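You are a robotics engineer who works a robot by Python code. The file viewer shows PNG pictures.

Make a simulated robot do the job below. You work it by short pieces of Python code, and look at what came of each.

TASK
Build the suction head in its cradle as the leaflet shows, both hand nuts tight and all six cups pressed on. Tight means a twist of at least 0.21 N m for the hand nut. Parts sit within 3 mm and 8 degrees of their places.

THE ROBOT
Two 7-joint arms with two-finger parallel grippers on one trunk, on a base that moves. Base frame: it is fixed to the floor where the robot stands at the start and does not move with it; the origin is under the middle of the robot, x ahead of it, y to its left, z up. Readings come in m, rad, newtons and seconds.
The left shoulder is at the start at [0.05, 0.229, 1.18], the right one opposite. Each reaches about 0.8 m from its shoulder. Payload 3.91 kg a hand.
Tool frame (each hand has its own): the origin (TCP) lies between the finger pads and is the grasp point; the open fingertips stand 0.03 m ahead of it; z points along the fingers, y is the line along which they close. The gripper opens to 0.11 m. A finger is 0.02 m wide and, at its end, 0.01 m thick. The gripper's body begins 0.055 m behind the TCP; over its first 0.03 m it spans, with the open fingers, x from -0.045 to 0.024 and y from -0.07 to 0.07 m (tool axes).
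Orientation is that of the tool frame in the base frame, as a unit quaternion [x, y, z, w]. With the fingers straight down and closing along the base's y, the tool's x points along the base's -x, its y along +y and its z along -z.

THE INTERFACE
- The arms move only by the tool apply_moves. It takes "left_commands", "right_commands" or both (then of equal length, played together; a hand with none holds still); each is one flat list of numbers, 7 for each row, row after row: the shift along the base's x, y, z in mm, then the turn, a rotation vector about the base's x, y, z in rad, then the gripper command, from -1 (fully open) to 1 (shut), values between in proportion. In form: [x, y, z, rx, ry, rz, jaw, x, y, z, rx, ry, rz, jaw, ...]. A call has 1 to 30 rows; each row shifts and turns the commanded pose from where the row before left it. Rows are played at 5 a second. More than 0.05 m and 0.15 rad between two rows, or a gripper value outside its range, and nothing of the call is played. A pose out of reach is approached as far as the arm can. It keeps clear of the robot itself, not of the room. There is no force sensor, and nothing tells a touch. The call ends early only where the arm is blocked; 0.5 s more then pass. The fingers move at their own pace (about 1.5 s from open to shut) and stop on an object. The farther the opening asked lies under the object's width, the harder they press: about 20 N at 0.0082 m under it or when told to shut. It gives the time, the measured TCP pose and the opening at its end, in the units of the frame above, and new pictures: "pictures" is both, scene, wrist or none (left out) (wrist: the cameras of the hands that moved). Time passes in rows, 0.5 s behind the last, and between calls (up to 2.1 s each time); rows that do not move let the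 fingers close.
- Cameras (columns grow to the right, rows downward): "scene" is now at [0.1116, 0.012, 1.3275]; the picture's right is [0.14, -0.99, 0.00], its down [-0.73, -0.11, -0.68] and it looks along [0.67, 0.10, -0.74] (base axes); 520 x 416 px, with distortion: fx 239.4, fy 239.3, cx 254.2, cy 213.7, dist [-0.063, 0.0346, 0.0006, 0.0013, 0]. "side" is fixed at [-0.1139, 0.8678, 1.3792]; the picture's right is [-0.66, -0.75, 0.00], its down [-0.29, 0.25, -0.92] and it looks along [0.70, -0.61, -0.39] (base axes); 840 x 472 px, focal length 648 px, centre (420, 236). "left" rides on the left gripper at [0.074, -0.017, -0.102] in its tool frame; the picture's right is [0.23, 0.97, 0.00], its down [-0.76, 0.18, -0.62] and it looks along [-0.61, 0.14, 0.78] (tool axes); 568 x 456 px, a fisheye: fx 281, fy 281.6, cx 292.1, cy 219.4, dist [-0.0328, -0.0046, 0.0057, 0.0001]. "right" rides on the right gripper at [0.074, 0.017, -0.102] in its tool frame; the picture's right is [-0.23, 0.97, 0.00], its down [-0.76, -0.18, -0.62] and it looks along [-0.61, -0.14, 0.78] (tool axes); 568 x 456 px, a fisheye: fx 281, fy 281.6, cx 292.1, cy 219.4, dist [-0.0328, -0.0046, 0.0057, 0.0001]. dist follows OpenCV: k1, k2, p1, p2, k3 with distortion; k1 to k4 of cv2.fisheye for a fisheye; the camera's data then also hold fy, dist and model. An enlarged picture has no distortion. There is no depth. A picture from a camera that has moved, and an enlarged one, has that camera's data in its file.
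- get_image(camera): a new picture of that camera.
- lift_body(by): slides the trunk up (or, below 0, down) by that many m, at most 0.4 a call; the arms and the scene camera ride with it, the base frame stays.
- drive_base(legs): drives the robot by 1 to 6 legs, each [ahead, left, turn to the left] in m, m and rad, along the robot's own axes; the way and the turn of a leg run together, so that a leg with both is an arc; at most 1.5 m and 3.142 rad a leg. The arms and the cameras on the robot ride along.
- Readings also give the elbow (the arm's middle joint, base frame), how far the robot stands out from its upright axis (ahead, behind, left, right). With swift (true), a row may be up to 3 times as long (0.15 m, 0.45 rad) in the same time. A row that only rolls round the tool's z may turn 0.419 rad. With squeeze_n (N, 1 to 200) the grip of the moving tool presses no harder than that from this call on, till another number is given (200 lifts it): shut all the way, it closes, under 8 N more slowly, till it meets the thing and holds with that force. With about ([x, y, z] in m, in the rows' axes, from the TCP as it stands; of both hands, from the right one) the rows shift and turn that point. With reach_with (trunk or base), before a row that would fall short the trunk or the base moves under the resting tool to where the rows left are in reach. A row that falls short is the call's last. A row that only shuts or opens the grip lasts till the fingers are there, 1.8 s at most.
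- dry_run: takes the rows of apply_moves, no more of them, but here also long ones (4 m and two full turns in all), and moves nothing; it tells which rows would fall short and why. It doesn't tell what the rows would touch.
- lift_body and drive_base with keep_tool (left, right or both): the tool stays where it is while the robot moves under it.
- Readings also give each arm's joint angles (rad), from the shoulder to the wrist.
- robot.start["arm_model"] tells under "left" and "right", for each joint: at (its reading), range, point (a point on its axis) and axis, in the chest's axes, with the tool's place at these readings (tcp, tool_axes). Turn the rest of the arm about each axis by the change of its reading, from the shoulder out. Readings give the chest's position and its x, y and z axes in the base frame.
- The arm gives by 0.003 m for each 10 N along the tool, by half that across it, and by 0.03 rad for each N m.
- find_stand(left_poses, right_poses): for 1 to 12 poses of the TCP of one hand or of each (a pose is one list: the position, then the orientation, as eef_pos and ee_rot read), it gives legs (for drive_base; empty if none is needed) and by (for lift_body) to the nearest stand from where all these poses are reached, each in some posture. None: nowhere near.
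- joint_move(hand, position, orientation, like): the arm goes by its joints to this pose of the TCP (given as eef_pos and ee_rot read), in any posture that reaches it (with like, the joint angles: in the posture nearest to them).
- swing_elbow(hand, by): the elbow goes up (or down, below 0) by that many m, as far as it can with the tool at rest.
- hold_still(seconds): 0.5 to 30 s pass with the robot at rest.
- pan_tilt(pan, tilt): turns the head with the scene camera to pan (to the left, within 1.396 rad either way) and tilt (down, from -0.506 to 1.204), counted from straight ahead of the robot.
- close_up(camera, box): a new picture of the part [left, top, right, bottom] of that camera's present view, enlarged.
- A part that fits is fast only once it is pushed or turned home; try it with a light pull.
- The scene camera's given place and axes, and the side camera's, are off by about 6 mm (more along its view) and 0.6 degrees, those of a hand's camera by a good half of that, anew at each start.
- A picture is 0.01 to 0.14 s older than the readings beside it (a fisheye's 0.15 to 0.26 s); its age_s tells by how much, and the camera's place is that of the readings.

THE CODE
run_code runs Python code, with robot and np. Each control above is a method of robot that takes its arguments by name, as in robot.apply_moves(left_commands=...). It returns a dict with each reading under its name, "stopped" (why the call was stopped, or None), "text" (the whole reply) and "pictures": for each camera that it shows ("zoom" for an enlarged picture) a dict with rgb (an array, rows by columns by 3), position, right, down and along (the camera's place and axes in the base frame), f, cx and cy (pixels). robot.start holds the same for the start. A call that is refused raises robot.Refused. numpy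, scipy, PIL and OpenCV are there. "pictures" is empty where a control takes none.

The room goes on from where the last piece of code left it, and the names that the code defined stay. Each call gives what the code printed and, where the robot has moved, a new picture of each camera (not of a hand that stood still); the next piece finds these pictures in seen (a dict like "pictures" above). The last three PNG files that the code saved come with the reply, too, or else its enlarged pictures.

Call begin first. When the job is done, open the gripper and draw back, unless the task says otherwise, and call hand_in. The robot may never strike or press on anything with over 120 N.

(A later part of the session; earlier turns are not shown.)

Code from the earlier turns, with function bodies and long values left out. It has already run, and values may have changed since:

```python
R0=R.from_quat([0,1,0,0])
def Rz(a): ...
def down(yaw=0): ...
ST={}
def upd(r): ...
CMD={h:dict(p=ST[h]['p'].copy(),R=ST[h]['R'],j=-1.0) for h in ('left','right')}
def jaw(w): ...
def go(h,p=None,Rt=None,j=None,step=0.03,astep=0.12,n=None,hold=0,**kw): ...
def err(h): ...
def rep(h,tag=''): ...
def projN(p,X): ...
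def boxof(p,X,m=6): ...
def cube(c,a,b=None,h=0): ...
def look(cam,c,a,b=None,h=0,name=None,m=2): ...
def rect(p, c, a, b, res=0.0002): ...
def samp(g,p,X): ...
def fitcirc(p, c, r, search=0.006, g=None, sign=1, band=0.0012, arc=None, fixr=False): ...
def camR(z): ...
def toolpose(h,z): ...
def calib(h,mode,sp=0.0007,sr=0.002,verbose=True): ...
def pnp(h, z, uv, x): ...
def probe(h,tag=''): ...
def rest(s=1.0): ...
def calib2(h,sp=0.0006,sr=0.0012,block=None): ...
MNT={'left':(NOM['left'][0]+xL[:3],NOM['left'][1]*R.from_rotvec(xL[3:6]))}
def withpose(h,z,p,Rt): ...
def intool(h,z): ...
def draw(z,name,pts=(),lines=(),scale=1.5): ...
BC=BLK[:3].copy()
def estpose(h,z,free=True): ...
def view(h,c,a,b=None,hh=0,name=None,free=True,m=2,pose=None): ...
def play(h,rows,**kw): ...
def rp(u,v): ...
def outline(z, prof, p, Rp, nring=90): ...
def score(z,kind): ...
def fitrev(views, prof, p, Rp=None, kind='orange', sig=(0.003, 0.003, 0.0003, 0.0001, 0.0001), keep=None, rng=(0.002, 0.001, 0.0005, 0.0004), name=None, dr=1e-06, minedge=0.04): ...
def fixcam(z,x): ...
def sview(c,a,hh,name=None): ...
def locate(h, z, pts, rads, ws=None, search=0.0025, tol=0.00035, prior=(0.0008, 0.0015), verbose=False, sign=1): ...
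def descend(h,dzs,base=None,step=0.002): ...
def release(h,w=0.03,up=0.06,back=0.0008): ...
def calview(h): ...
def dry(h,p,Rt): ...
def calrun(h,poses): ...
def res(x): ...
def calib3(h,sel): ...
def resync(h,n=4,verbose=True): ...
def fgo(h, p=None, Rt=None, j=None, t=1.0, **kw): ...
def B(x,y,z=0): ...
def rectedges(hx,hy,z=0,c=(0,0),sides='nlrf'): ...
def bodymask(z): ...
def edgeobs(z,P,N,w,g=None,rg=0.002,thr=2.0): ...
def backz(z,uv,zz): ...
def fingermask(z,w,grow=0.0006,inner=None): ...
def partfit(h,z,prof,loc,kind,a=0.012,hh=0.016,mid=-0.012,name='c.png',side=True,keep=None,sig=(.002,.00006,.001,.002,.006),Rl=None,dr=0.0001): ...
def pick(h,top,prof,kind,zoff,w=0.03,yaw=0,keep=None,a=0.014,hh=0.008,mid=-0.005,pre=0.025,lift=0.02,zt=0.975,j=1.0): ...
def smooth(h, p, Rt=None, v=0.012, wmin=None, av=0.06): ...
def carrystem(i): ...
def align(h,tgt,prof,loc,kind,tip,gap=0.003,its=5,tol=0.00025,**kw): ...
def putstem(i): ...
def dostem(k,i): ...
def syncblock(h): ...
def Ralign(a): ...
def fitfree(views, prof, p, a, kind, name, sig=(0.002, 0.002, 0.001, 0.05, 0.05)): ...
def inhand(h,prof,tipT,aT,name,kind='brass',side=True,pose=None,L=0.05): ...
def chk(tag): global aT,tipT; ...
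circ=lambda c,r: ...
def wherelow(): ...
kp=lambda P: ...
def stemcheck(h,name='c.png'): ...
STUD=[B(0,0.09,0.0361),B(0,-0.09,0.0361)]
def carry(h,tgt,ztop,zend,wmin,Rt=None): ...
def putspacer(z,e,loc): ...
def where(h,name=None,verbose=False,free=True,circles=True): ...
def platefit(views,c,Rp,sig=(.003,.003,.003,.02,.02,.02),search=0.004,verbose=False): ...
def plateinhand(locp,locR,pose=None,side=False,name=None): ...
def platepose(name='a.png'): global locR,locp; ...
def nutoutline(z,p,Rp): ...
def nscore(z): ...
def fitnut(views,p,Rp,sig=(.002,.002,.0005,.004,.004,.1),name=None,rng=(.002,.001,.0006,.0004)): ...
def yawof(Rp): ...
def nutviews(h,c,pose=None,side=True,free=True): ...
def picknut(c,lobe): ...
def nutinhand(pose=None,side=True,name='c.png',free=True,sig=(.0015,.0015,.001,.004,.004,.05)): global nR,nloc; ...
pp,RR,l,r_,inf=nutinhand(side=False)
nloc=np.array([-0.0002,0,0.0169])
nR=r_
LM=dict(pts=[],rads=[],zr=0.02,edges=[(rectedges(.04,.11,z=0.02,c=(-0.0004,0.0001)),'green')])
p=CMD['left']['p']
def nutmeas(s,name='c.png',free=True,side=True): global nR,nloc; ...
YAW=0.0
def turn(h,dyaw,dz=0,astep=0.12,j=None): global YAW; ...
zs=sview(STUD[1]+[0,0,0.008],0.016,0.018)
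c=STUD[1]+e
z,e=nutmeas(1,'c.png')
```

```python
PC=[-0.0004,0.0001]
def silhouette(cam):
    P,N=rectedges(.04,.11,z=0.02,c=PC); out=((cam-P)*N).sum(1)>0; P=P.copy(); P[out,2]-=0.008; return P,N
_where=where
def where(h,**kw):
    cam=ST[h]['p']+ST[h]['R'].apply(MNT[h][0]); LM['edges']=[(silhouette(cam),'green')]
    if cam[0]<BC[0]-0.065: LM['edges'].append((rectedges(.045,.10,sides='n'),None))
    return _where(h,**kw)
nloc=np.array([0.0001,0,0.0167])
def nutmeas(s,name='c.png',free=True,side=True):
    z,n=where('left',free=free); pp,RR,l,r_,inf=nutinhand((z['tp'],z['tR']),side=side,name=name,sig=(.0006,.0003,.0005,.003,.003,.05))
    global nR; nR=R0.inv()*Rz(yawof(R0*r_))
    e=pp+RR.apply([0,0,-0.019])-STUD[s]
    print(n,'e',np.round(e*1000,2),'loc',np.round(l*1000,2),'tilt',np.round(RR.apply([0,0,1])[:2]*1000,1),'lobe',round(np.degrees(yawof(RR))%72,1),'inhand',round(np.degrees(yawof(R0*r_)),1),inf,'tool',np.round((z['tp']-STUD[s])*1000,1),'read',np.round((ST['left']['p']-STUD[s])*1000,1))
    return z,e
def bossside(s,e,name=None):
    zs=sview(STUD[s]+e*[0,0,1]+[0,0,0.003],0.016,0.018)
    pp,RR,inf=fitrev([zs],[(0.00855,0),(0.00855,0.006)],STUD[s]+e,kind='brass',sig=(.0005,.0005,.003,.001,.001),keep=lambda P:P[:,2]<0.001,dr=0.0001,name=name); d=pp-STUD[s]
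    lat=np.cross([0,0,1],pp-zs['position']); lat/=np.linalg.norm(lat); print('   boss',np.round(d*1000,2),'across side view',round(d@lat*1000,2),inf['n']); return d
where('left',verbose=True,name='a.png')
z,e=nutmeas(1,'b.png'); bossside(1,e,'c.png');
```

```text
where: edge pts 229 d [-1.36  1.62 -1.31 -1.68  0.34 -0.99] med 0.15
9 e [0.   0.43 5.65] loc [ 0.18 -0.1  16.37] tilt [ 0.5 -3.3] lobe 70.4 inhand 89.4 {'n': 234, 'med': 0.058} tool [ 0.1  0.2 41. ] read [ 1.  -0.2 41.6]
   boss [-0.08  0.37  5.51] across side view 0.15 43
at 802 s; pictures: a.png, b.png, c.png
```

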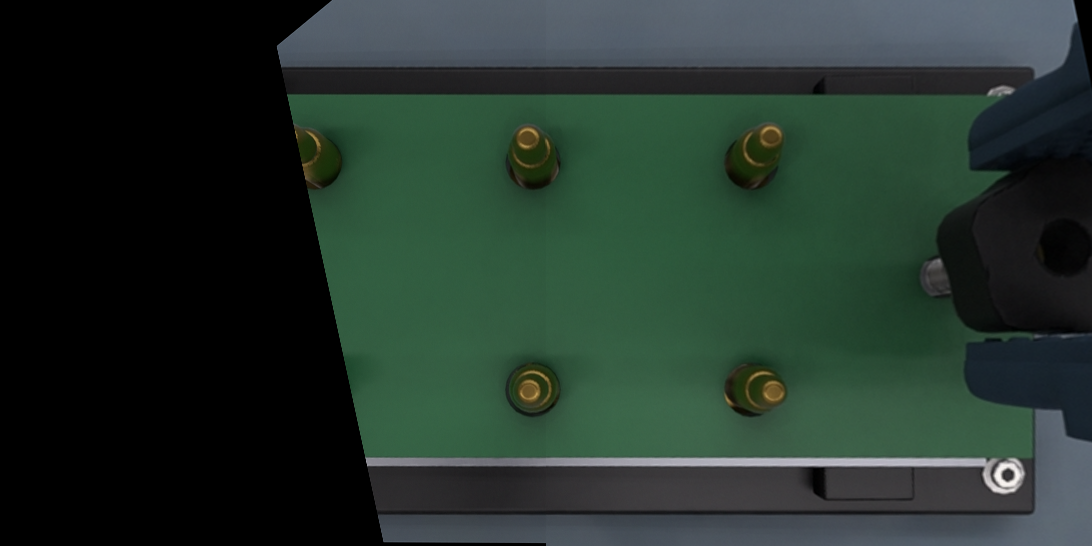

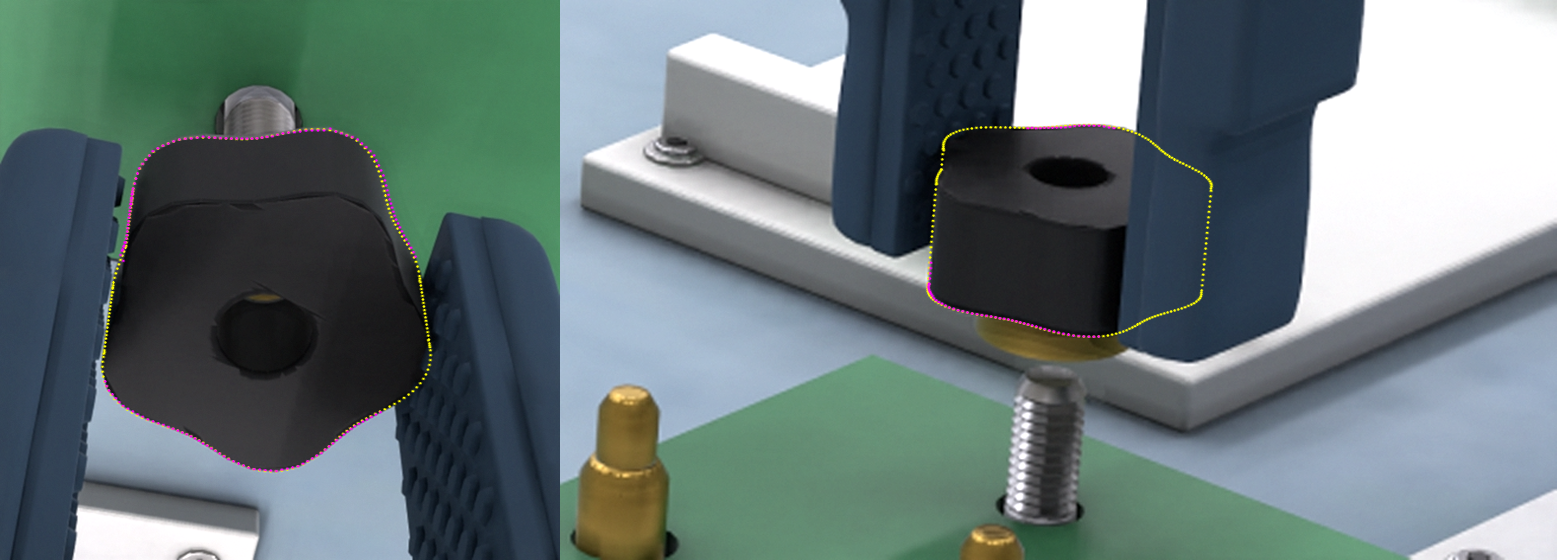

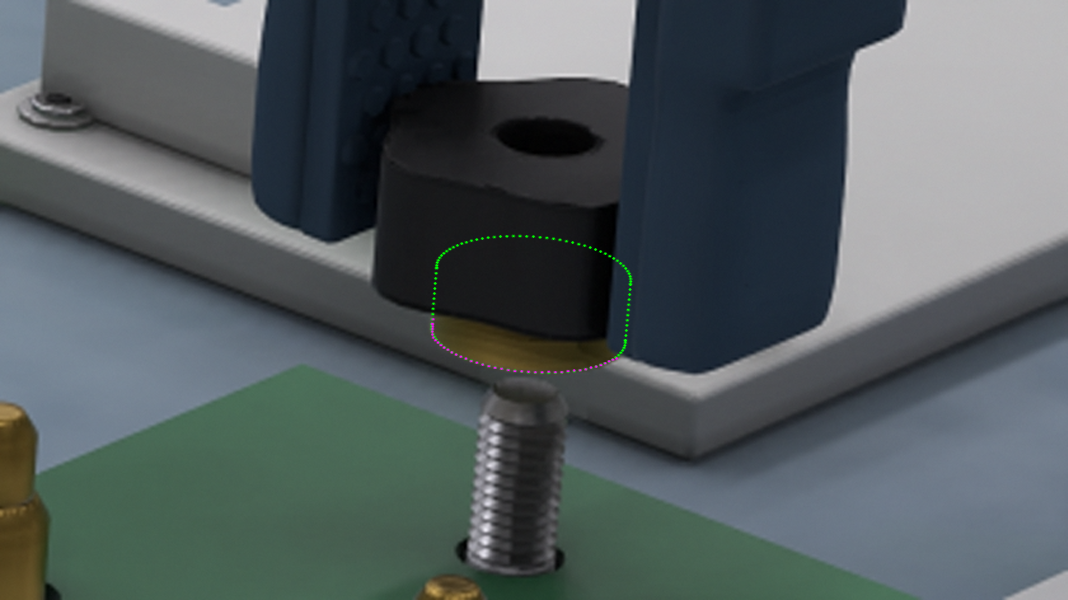

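```python
d=np.array([0,0.0003,0.0055]); zc0=CMD['left']['p'][2]-d[2]
for dz in(0.004,0.002,0.002,0.002,0.002,0.002):
    go('left',CMD['left']['p']-[0,0,dz],step=0.001); rest(0.8)
    want=CMD['left']['p'][2]-zc0; print('asked',round(want*1000,1),'read',np.round((ST['left']['p']-STUD[1]-[0,0,0.0355])*1000,1))
    d=bossside(1,np.array([0,0,max(want,d[2]-dz)+0.0007]),'c.png')
    if d[2]-want>0.0013: print('stopped'); break
```

```text
asked 1.5 read [0.3 0.2 3.1]
   boss [0.12 0.09 1.98] across side view 0.16 43
asked -0.5 read [ 1.   0.  -0.8]
   boss [ 0.1   0.1  -0.98] across side view 0.14 43
asked -2.5 read [ 0.7  0.4 -2.3]
   boss [ 0.14  0.11 -2.02] across side view 0.17 43
asked -4.5 read [ 0.7 -0.3 -5.2]
   boss [ 0.08  0.08 -4.4 ] across side view 0.11 43
asked -6.5 read [ 1.1  1.2 -6.6]
   boss [ 0.11  0.1  -6.54] across side view 0.15 43
asked -8.5 read [ 0.9 -0.3 -7.9]
   boss [ 0.26  0.21 -8.97] across side view 0.33 42
at 812 s; pictures: scene, left, side, c.png
```

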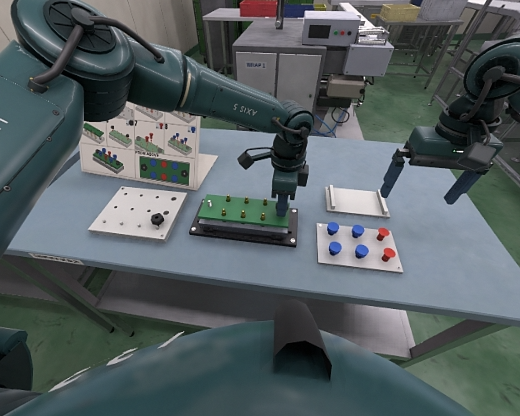

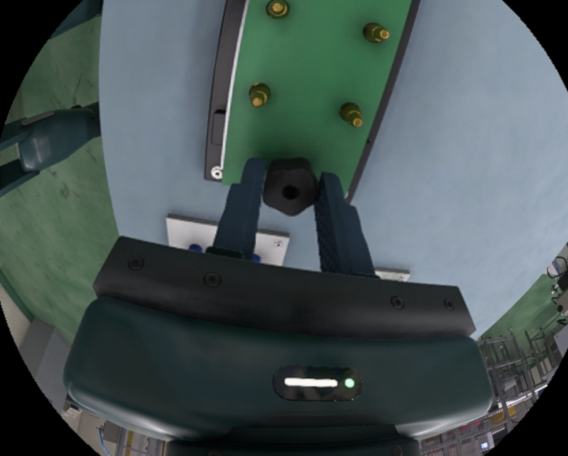

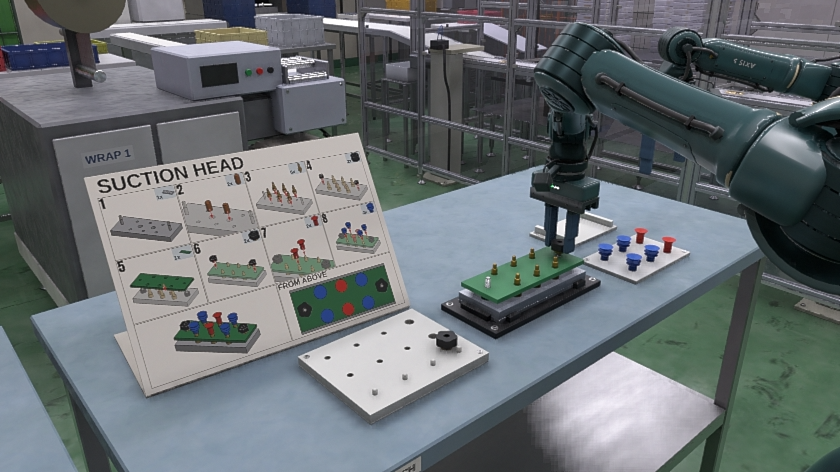

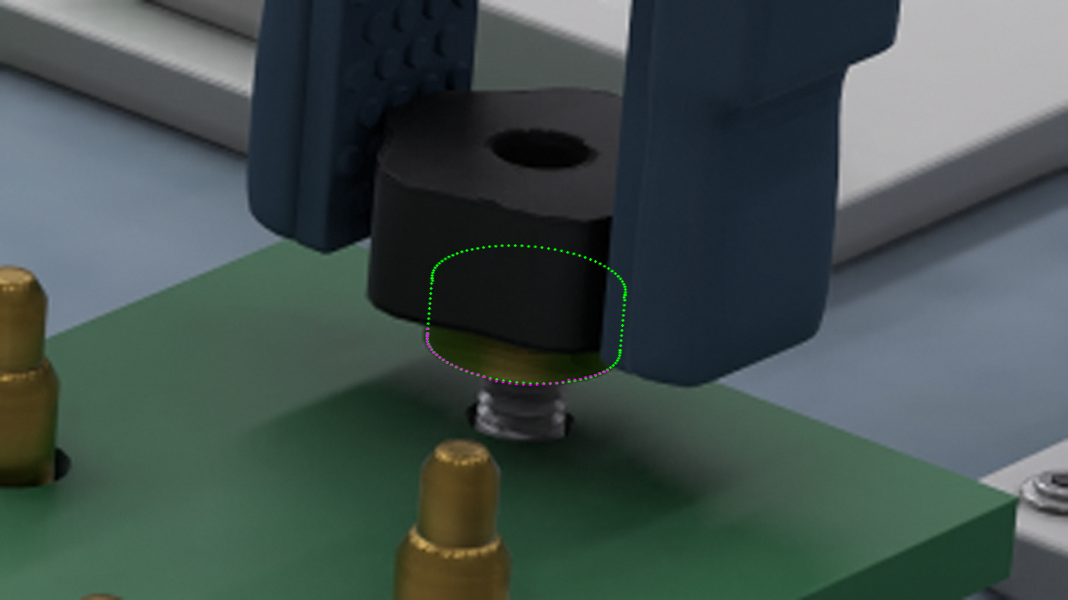

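```python
for dz in(0.0015,0.0015,0.0015,0.0015,0.0015,0.0015):
    go('left',CMD['left']['p']-[0,0,dz],step=0.001); rest(0.8)
    want=CMD['left']['p'][2]-zc0; print('asked',round(want*1000,1),'read',np.round((ST['left']['p']-STUD[1]-[0,0,0.0355])*1000,1))
    d=bossside(1,np.array([0,0,d[2]-dz/2]),'c.png')
    if d[2]-want>0.0013: print('stopped'); break
```

```text
asked -10.0 read [ 1.   1.  -9.4]
   boss [  0.24   0.18 -10.05] across side view 0.31 42
asked -11.5 read [ -0.1  -0.2 -10.8]
   boss [  0.24   0.19 -11.61] across side view 0.31 42
asked -13.0 read [ -0.1  -0.2 -10.8]
   boss [  0.28   0.19 -11.61] across side view 0.34 42
stopped
at 816 s; pictures: scene, side, c.png
```

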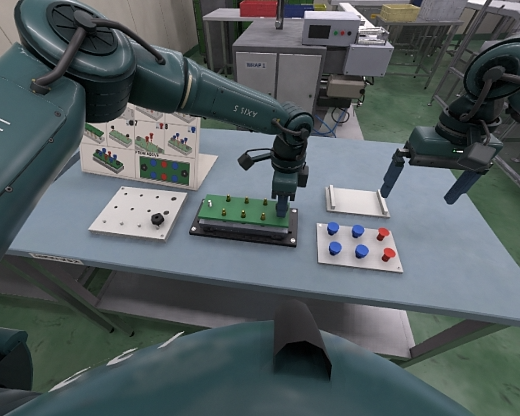

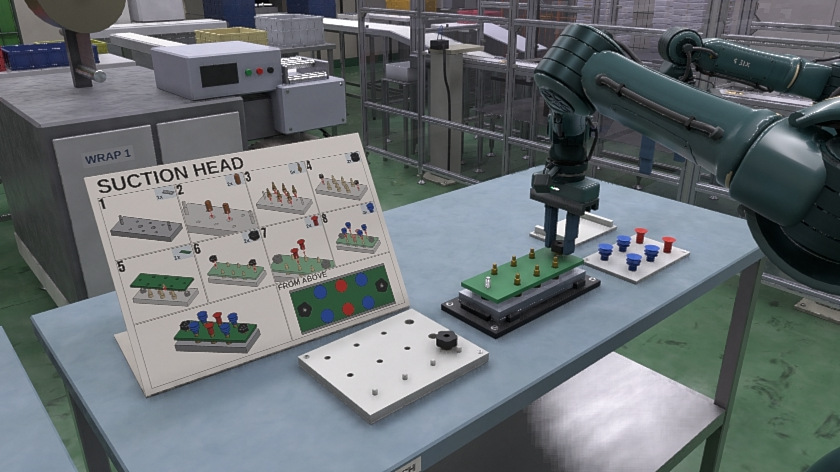

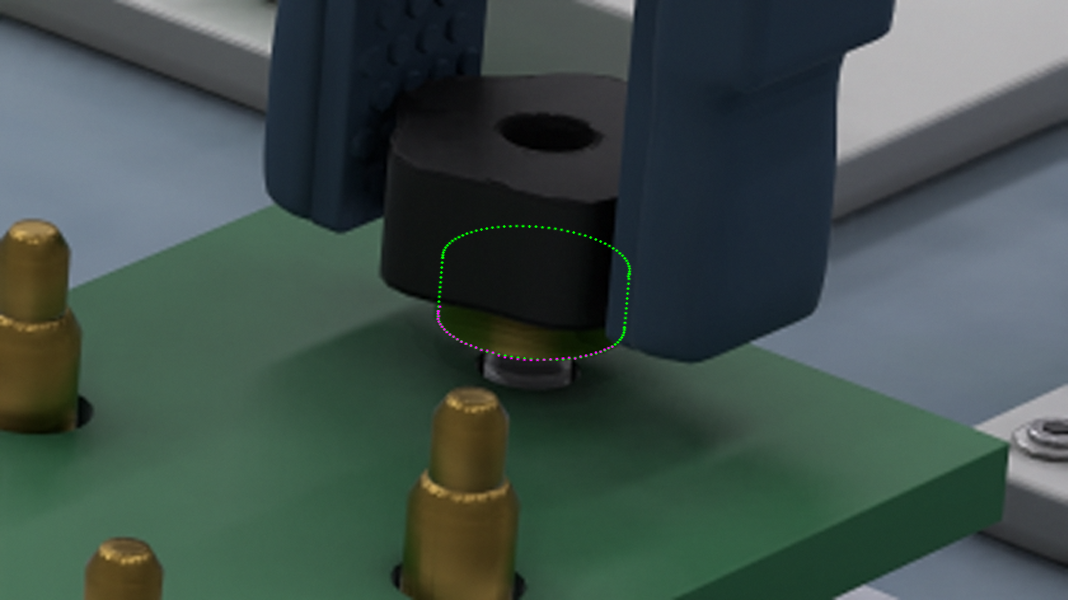

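```python
def nutangle(name=None):
    # nut's turn in the fingers, from the hand camera only
    global nR
    pp,RR,l,r_,inf=nutinhand(side=False,name=name,free=False,sig=(.001,.0005,.0007,.003,.003,.2)); nR=R0.inv()*Rz(yawof(R0*r_))
    return np.degrees(yawof(R0*r_)),l,inf
print(nutangle())
for k in range(3):
    turn('left',-4.7/3,dz=-0.0003,astep=0.1); rest(0.8); a,l,inf=nutangle('b.png')
    print('yaw',round(YAW,2),'inhand',round(a,1),np.round(l*1000,1),inf,'asked',round((CMD['left']['p'][2]-zc0)*1000,1),'err',*[np.round(x,1) for x in err('left')],ST['left']['w'])
    d=bossside(1,np.array([0,0,d[2]-0.0003]),'c.png')
```

```text
(np.float64(89.11855027069129), array([0.0002, 0.    , 0.0165]), {'n': 159, 'med': 0.049})
yaw 3.13 inhand 89.0 [ 0.3 -0.  16.3] {'n': 160, 'med': 0.055} asked -13.3 err [-2.3 -1.5  0.4] [-2.   4.  -3.7] 0.0298
   boss [  0.11   0.08 -11.93] across side view 0.13 33
yaw 1.57 inhand 88.9 [ 0.3  0.  16.4] {'n': 158, 'med': 0.045} asked -13.6 err [-2.2 -1.7  0.9] [ 2.8 -0.  -8.6] 0.0298
   boss [  0.25   0.18 -12.27] across side view 0.31 43
yaw 0.0 inhand 89.0 [ 0.3  0.  16.3] {'n': 159, 'med': 0.048} asked -13.9 err [-2.2 -1.8  0.9] [ 0. -2. -2.] 0.0298
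   boss [  0.12   0.09 -12.61] across side view 0.15 32
at 829 s; pictures: scene, left, side, b.png, c.png
```

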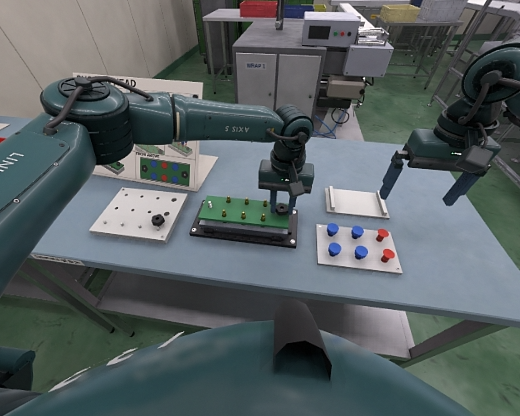

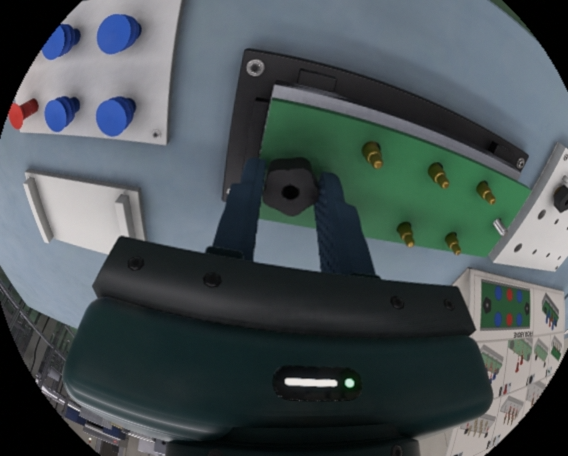

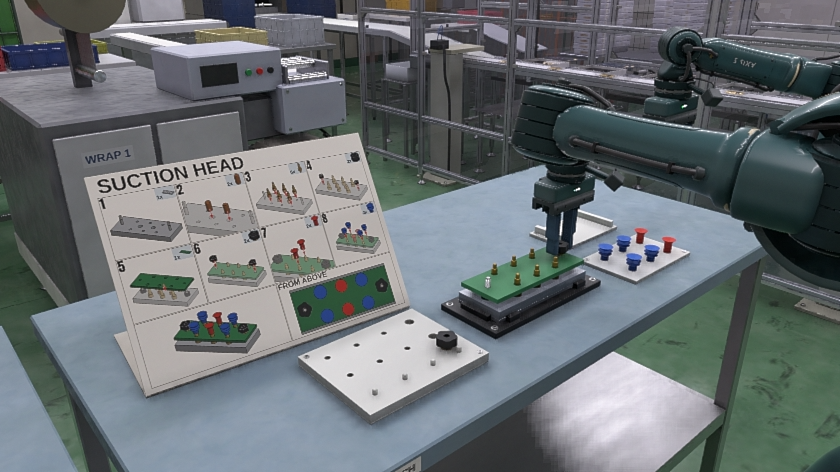

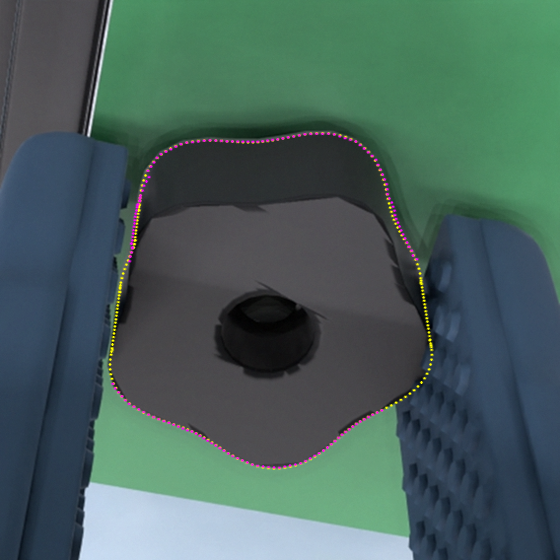

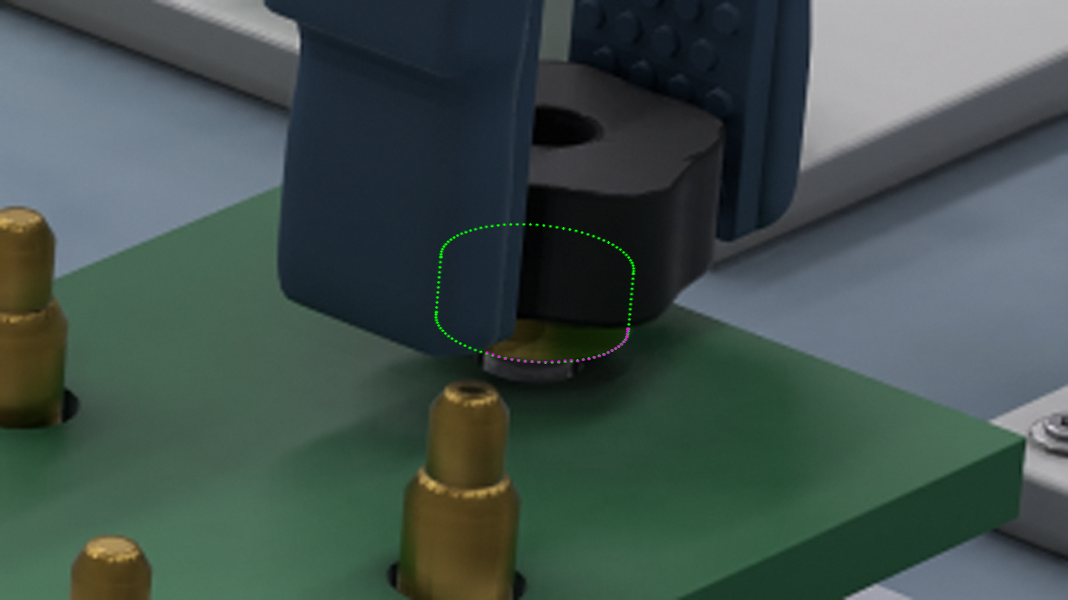

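```python
def regrip(back=4.7):
    global nR
    go('left',j=jaw(0.041)); rest(0.5); turn('left',back,astep=0.14); rest(0.6)
    nR=R0.inv()*Rz(yawof(R0*nR)-back)
    go('left',j=1.0); rest(0.6); a,l,inf=nutangle('b.png'); print('regrip',round(a%72,1),np.round(l*1000,1),inf,ST['left']['w'],'err',*[np.round(x,1) for x in err('left')]); return a
def stroke(s,n=3,total=4.7,a0=None):
    global d
    for k in range(n):
        turn('left',-total/n,dz=-0.00131*total/n/(2*np.pi),astep=0.1); rest(0.8); a,l,inf=nutangle('b.png')
        print('yaw',round(YAW,2),'slip',round((a-a0+180)%360-180,1),np.round(l*1000,1),inf['med'],'err',*[np.round(x,1) for x in err('left')],ST['left']['w'])
        d=bossside(s,np.array([0,0,d[2]-0.0001]),'c.png')
        if abs((a-a0+180)%360-180)>3: return False
    return True
go('left',CMD['left']['p']+[0,0,0.001])
for i in range(3):
    a0=regrip()
    if not stroke(1,a0=a0): break
```

```text
regrip 35.5 [ 0.2 -0.  16.6] {'n': 136, 'med': 0.042} 0.0288 err [-1.9 -1.4 -0. ] [ 0.   5.7 -1.8]
yaw 3.13 slip 0.0 [ 0.4 -0.  16.2] 0.049 err [-2.1 -1.4  0. ] [ 4.   2.  -1.7] 0.0288
   boss [  0.06   0.05 -12.78] across side view 0.08 34
yaw 1.57 slip -0.0 [ 0.3  0.  16.4] 0.045 err [-1.2 -1.4 -0.7] [ 1.4 -4.2  2.7] 0.0288
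   boss [  0.41   0.31 -13.05] across side view 0.51 42
yaw 0.0 slip 0.1 [ 0.3 -0.  16.3] 0.043 err [-1.  -1.4 -0.6] [-4. -0. -0.] 0.0288
   boss [  0.2    0.14 -13.2 ] across side view 0.25 33
regrip 54.4 [ 0.3 -0.1 17.4] {'n': 141, 'med': 0.049} 0.0299 err [-2.1 -1.4  0.9] [-1.4 -1.4 -1.8]
yaw 3.13 slip 0.0 [ 0.4 -0.1 17.1] 0.043 err [-2.2 -1.4  0.9] [ 2.   4.  -1.7] 0.0299
   boss [  0.06   0.05 -13.71] across side view 0.08 35
yaw 1.57 slip 0.0 [ 0.3 -0.1 17.3] 0.043 err [-3.5 -1.9 -0.2] [ 2.8 -2.8 -1.5] 0.0299
   boss [  0.23   0.18 -14.04] across side view 0.29 46
yaw 0.0 slip 0.1 [ 0.3 -0.1 17.2] 0.038 err [-3.5 -1.9 -0.1] [-2. -2.  2.] 0.0299
   boss [  0.22   0.16 -14.4 ] across side view 0.27 36
regrip 1.0 [ 0.3 -0.  18.1] {'n': 140, 'med': 0.07} 0.0288 err [-1.8 -1.   1.1] [-4.2  1.4  1.1]
yaw 3.13 slip 0.2 [ 0.4 -0.1 17.8] 0.038 err [-1.7 -1.2  1.1] [ 0.   4.  -1.7] 0.0288
   boss [  0.13   0.1  -14.76] across side view 0.16 41
yaw 1.57 slip 0.0 [ 0.3 -0.  17.9] 0.049 err [-2.3 -1.1  0.8] [ 4.2 -1.4  1.3] 0.0288
   boss [  0.17   0.14 -15.01] across side view 0.22 50
yaw 0.0 slip -0.0 [ 0.3 -0.1 17.8] 0.054 err [-2.2 -0.9  0.8] [-2. -4.  2.] 0.0288
   boss [  0.25   0.18 -15.23] across side view 0.3 38
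at 905 s; pictures: scene, side, b.png, c.png
```

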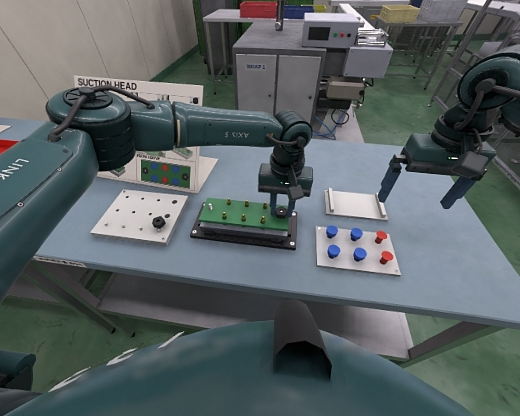

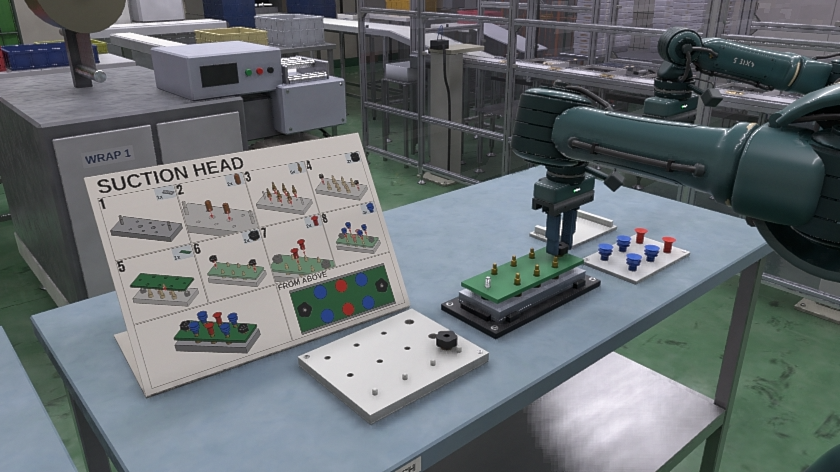

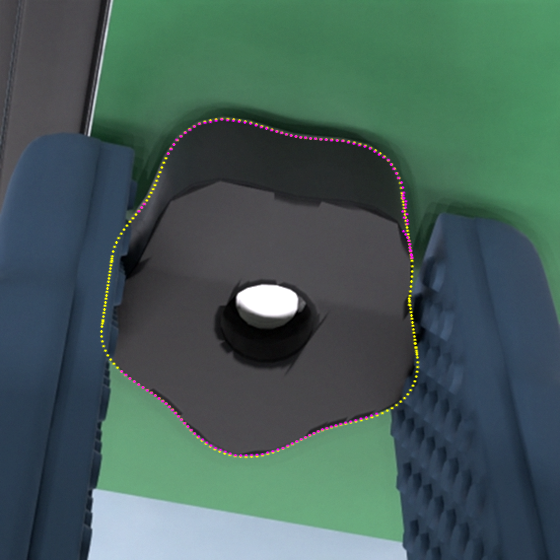

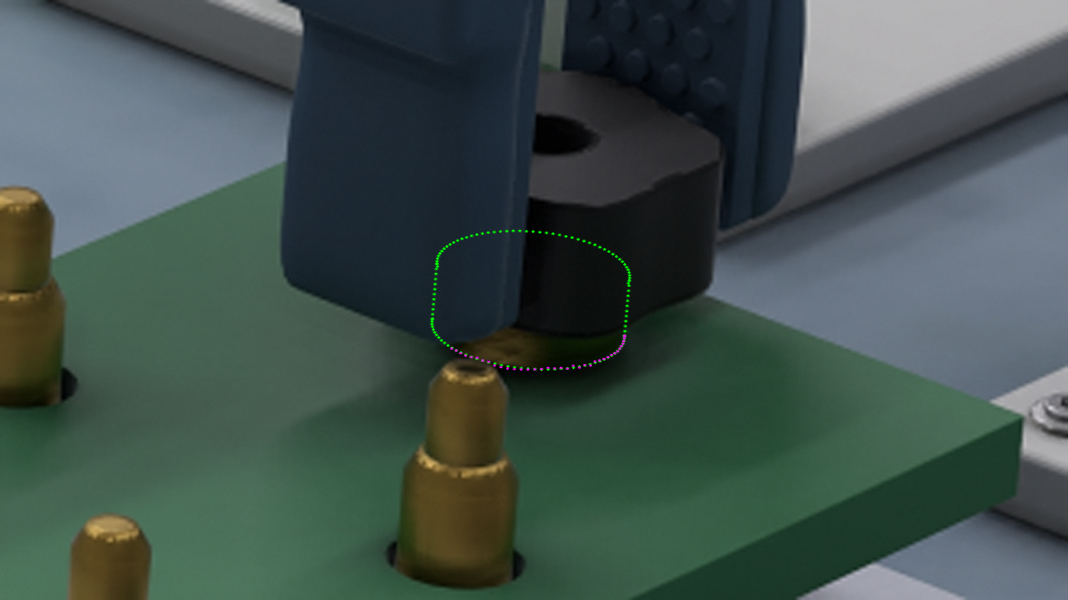

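```python
go('left',CMD['left']['p']-[0,0,0.001])
a0=regrip(4.398)
ok=stroke(1,n=1,total=2.9,a0=a0)
while ok and YAW>-0.55:
    ok=stroke(1,n=1,total=0.3,a0=a0)
```

```text
regrip 37.3 [ 0.8 -0.  17.9] {'n': 134, 'med': 0.047} 0.0287 err [-1.5 -2.4  0.9] [ 0.4  2.8 -2.2]
yaw 1.5 slip -0.1 [ 0.9 -0.  18. ] 0.048 err [-1.7 -0.1  1.7] [ 4.  -7.2 -2.2] 0.0287
   boss [  0.34   0.26 -15.72] across side view 0.42 41
yaw 1.2 slip -0.2 [ 0.9 -0.  17.8] 0.045 err [-1.6 -0.1  1.8] [ 1.2 -8.9 -4.2] 0.0287
   boss [  0.39   0.29 -15.72] across side view 0.48 28
yaw 0.9 slip -0.2 [ 0.9 -0.  17.8] 0.051 err [-1.7 -0.2  1.8] [-0.1 -8.9 -6.5] 0.0287
   boss [  0.19   0.14 -15.75] across side view 0.23 30
yaw 0.6 slip -0.2 [ 0.9 -0.1 17.8] 0.046 err [-1.2 -0.4  1.8] [-1.3 -2.5 -5.7] 0.0287
   boss [  0.03   0.02 -15.63] across side view 0.04 13
yaw 0.3 slip -0.1 [ 1.  -0.1 17.7] 0.045 err [-1.4 -1.9  2.5] [-1.7 -2.3 -4.9] 0.0287
   boss [  0.15   0.11 -15.74] across side view 0.18 34
yaw -0.0 slip 0.0 [ 0.9 -0.1 17.7] 0.052 err [-1.4 -2.   2.6] [-2.  0. -6.] 0.0287
   boss [  0.2    0.15 -15.94] across side view 0.25 34
yaw -0.3 slip 0.1 [ 0.9 -0.1 17.7] 0.053 err [-1.4 -2.2  2.5] [-4.   0.6 -5.3] 0.0287
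   boss [  0.29   0.21 -15.96] across side view 0.36 41
yaw -0.6 slip 0.1 [ 0.9 -0.1 17.7] 0.061 err [-1.4 -2.4  2.5] [-1.9  0.6 -7.3] 0.0287
   boss [  0.29   0.22 -15.98] across side view 0.36 45
at 935 s; pictures: scene, left, side, b.png, c.png
```

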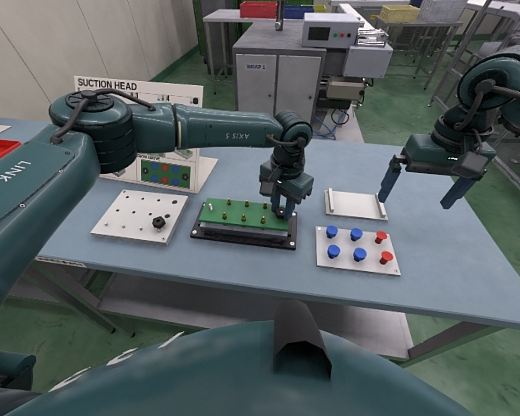

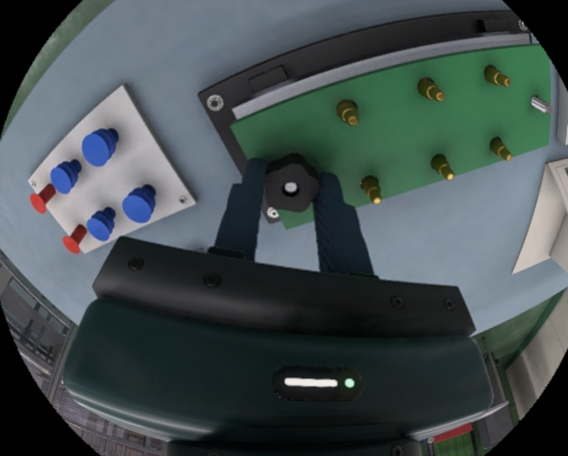

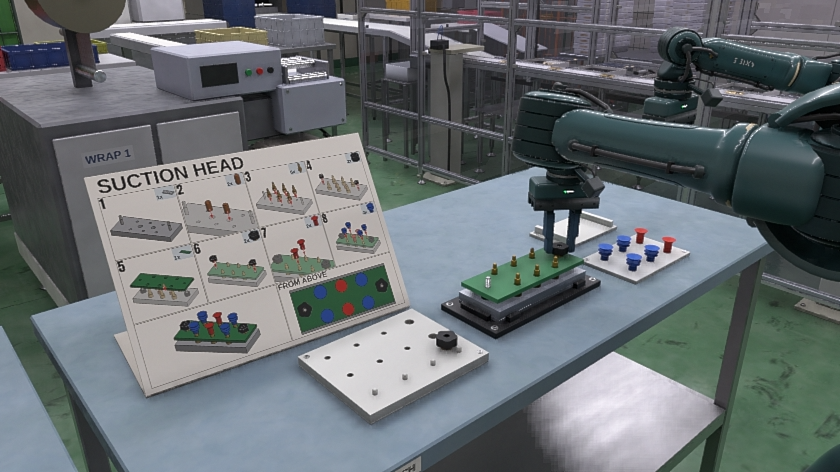

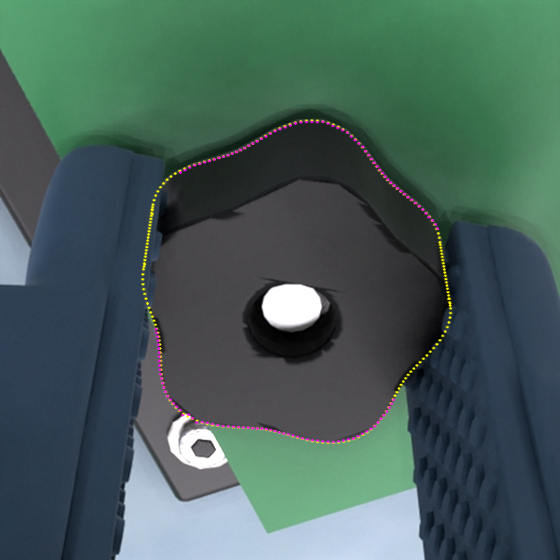

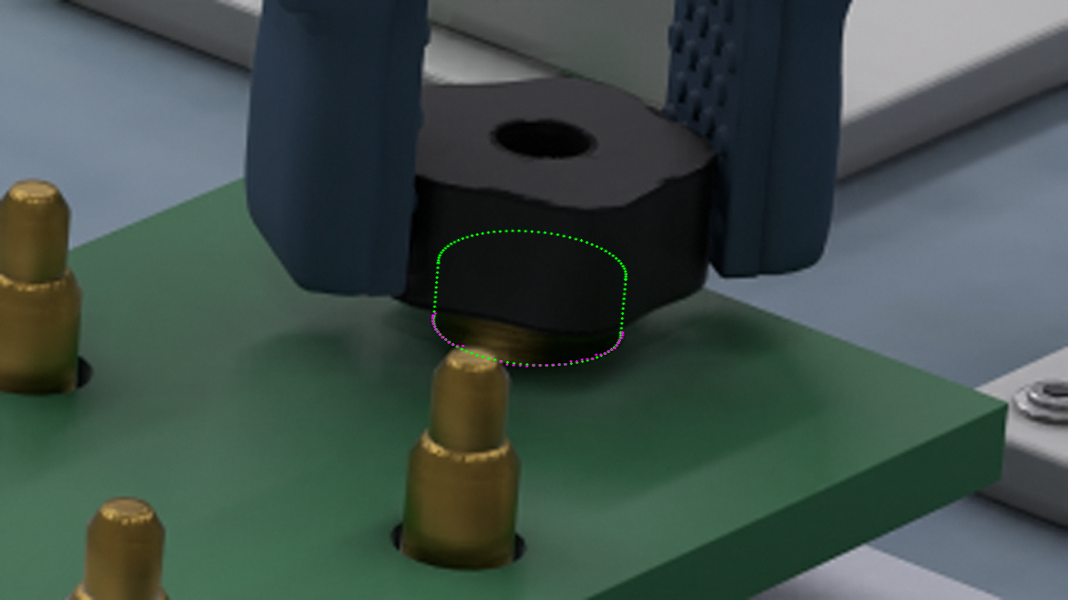

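```python
go('left',CMD['left']['p']+[0,0,0.002])
a0=regrip(3.77)
ok=True; k=0
while ok and YAW>-0.3 and k<12:
    ok=stroke(1,n=1,total=0.25,a0=a0); k+=1
```

```text
regrip 37.0 [ 1.4 -0.2 19.1] {'n': 136, 'med': 0.146} 0.0287 err [-1.3 -2.9  2.8] [-2.  -0.  -0.4]
yaw 2.92 slip 0.3 [ 1.4 -0.3 18.9] 0.133 err [-1.3 -2.9  2.7] [-1.8  2.2 -0.8] 0.0287
   boss [  0.31   0.23 -16.05] across side view 0.38 45
yaw 2.67 slip 0.2 [ 1.4 -0.3 19. ] 0.131 err [-1.2 -2.9  2.8] [ 0.5  1.9 -2.8] 0.0287
   boss [  0.28   0.21 -16.1 ] across side view 0.34 43
yaw 2.42 slip 0.1 [ 1.3 -0.2 19.3] 0.125 err [-1.2 -2.9  2.7] [ 0.7  1.9 -2.1] 0.0287
   boss [  0.28   0.21 -16.15] across side view 0.35 41
yaw 2.17 slip 0.2 [ 1.2 -0.3 19.3] 0.125 err [-1.2 -2.9  2.8] [ 1.9  3.5 -4.7] 0.0287
   boss [  0.27   0.2  -16.18] across side view 0.34 36
yaw 1.92 slip 0.1 [ 1.2 -0.2 19.5] 0.127 err [-1.2 -2.9  2.8] [ 5.1  3.8 -1.8] 0.0287
   boss [  0.25   0.18 -16.21] across side view 0.31 41
yaw 1.67 slip 0.0 [ 1.1 -0.2 19.6] 0.115 err [-1.1 -2.9  2.8] [-0.  -0.   0.4] 0.0287
   boss [  0.27   0.2  -16.21] across side view 0.33 43
yaw 1.42 slip 0.1 [ 1.1 -0.2 19.6] 0.113 err [-1.1 -2.9  2.8] [ 2.8 -0.2 -0.1] 0.0287
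   boss [  0.22   0.17 -16.25] across side view 0.28 44
yaw 1.17 slip 0.2 [ 1.2 -0.2 19.5] 0.115 err [-1.1 -2.9  2.9] [1.7 1.1 4.1] 0.0287
   boss [  0.28   0.21 -16.28] across side view 0.35 43
yaw 0.92 slip 0.0 [ 1.2 -0.2 19.5] 0.118 err [-1.1 -2.9  3. ] [ 2.7 -0.9 -2.3] 0.0287
   boss [  0.25   0.18 -16.26] across side view 0.31 38
yaw 0.67 slip -0.0 [ 1.3 -0.2 19.2] 0.135 err [-1.1 -2.9  2.9] [ 4.4 -0.6  6.5] 0.0287
   boss [  0.18   0.14 -16.27] across side view 0.23 41
yaw 0.42 slip 0.0 [ 1.3 -0.2 19.2] 0.144 err [-1.1 -3.   3. ] [ 2.4 -1.5  7. ] 0.0287
   boss [  0.2    0.15 -16.25] across side view 0.25 45
yaw 0.17 slip 0.6 [ 1.4 -0.3 18.9] 0.135 err [-0.5 -1.6  3.2] [-1.8 -2.2  2.3] 0.0287
   boss [  0.14   0.11 -16.26] across side view 0.18 44
at 966 s; pictures: scene, left, side, b.png, c.png
```

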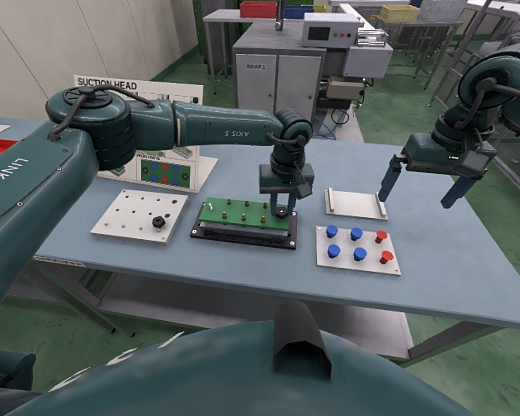

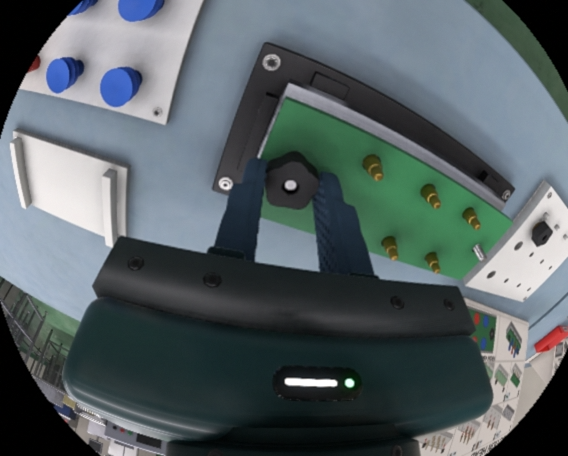

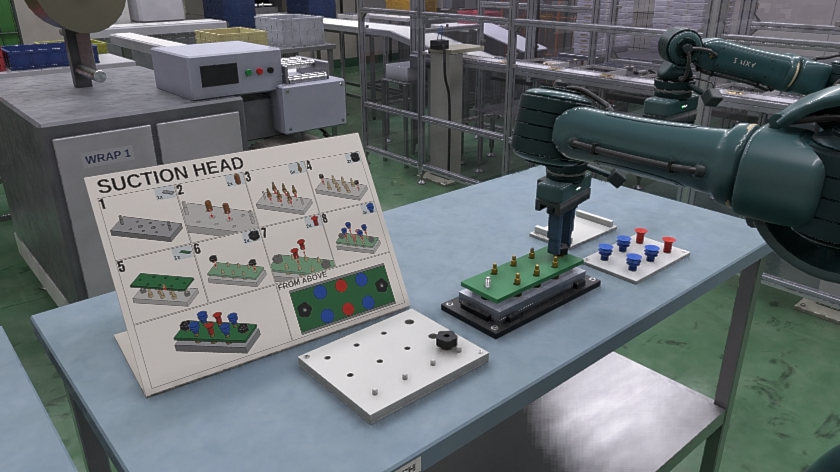

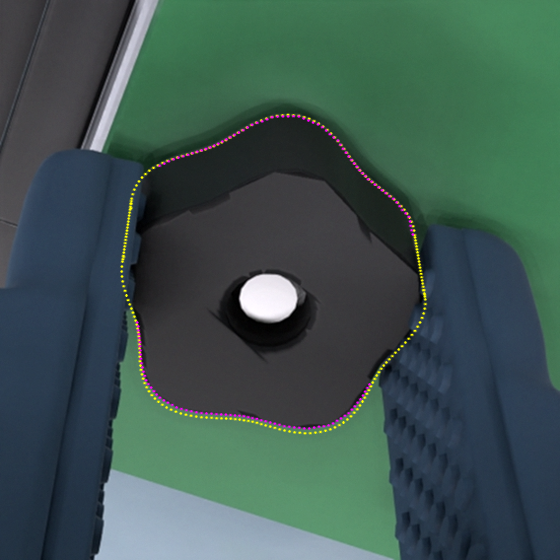

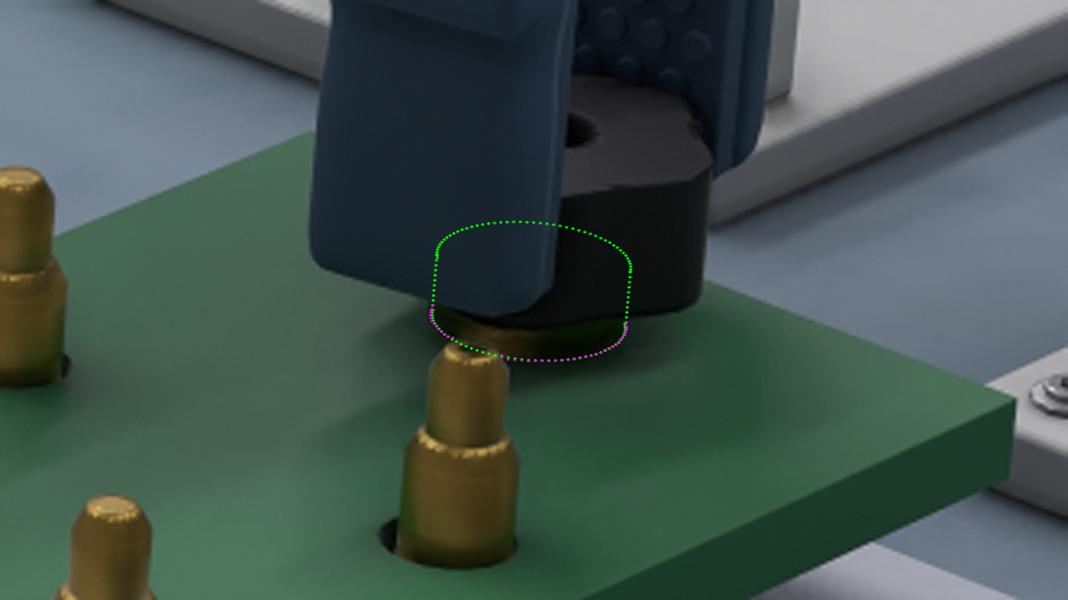

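```python
ok=True
while ok and YAW>-0.55:
    ok=stroke(1,n=1,total=0.12,a0=a0)
```

```text
yaw 0.05 slip 1.0 [ 1.6 -0.3 18.7] 0.114 err [-0.4 -1.6  3.2] [-4.  -0.1  6. ] 0.0287
   boss [  0.19   0.15 -16.32] across side view 0.24 43
yaw -0.07 slip 1.4 [ 1.6 -0.2 19. ] 0.143 err [-0.3 -1.7  3.3] [-0.1 -4.   6. ] 0.0289
   boss [  0.22   0.16 -16.33] across side view 0.27 42
yaw -0.19 slip 7.6 [ 1.2 -0.2 18.6] 0.154 err [-0.9 -1.6  3.3] [-0.2 -2.   3.8] 0.0293
   boss [  0.23   0.17 -16.33] across side view 0.29 42
at 971 s; pictures: scene, left, side, b.png, c.png
```

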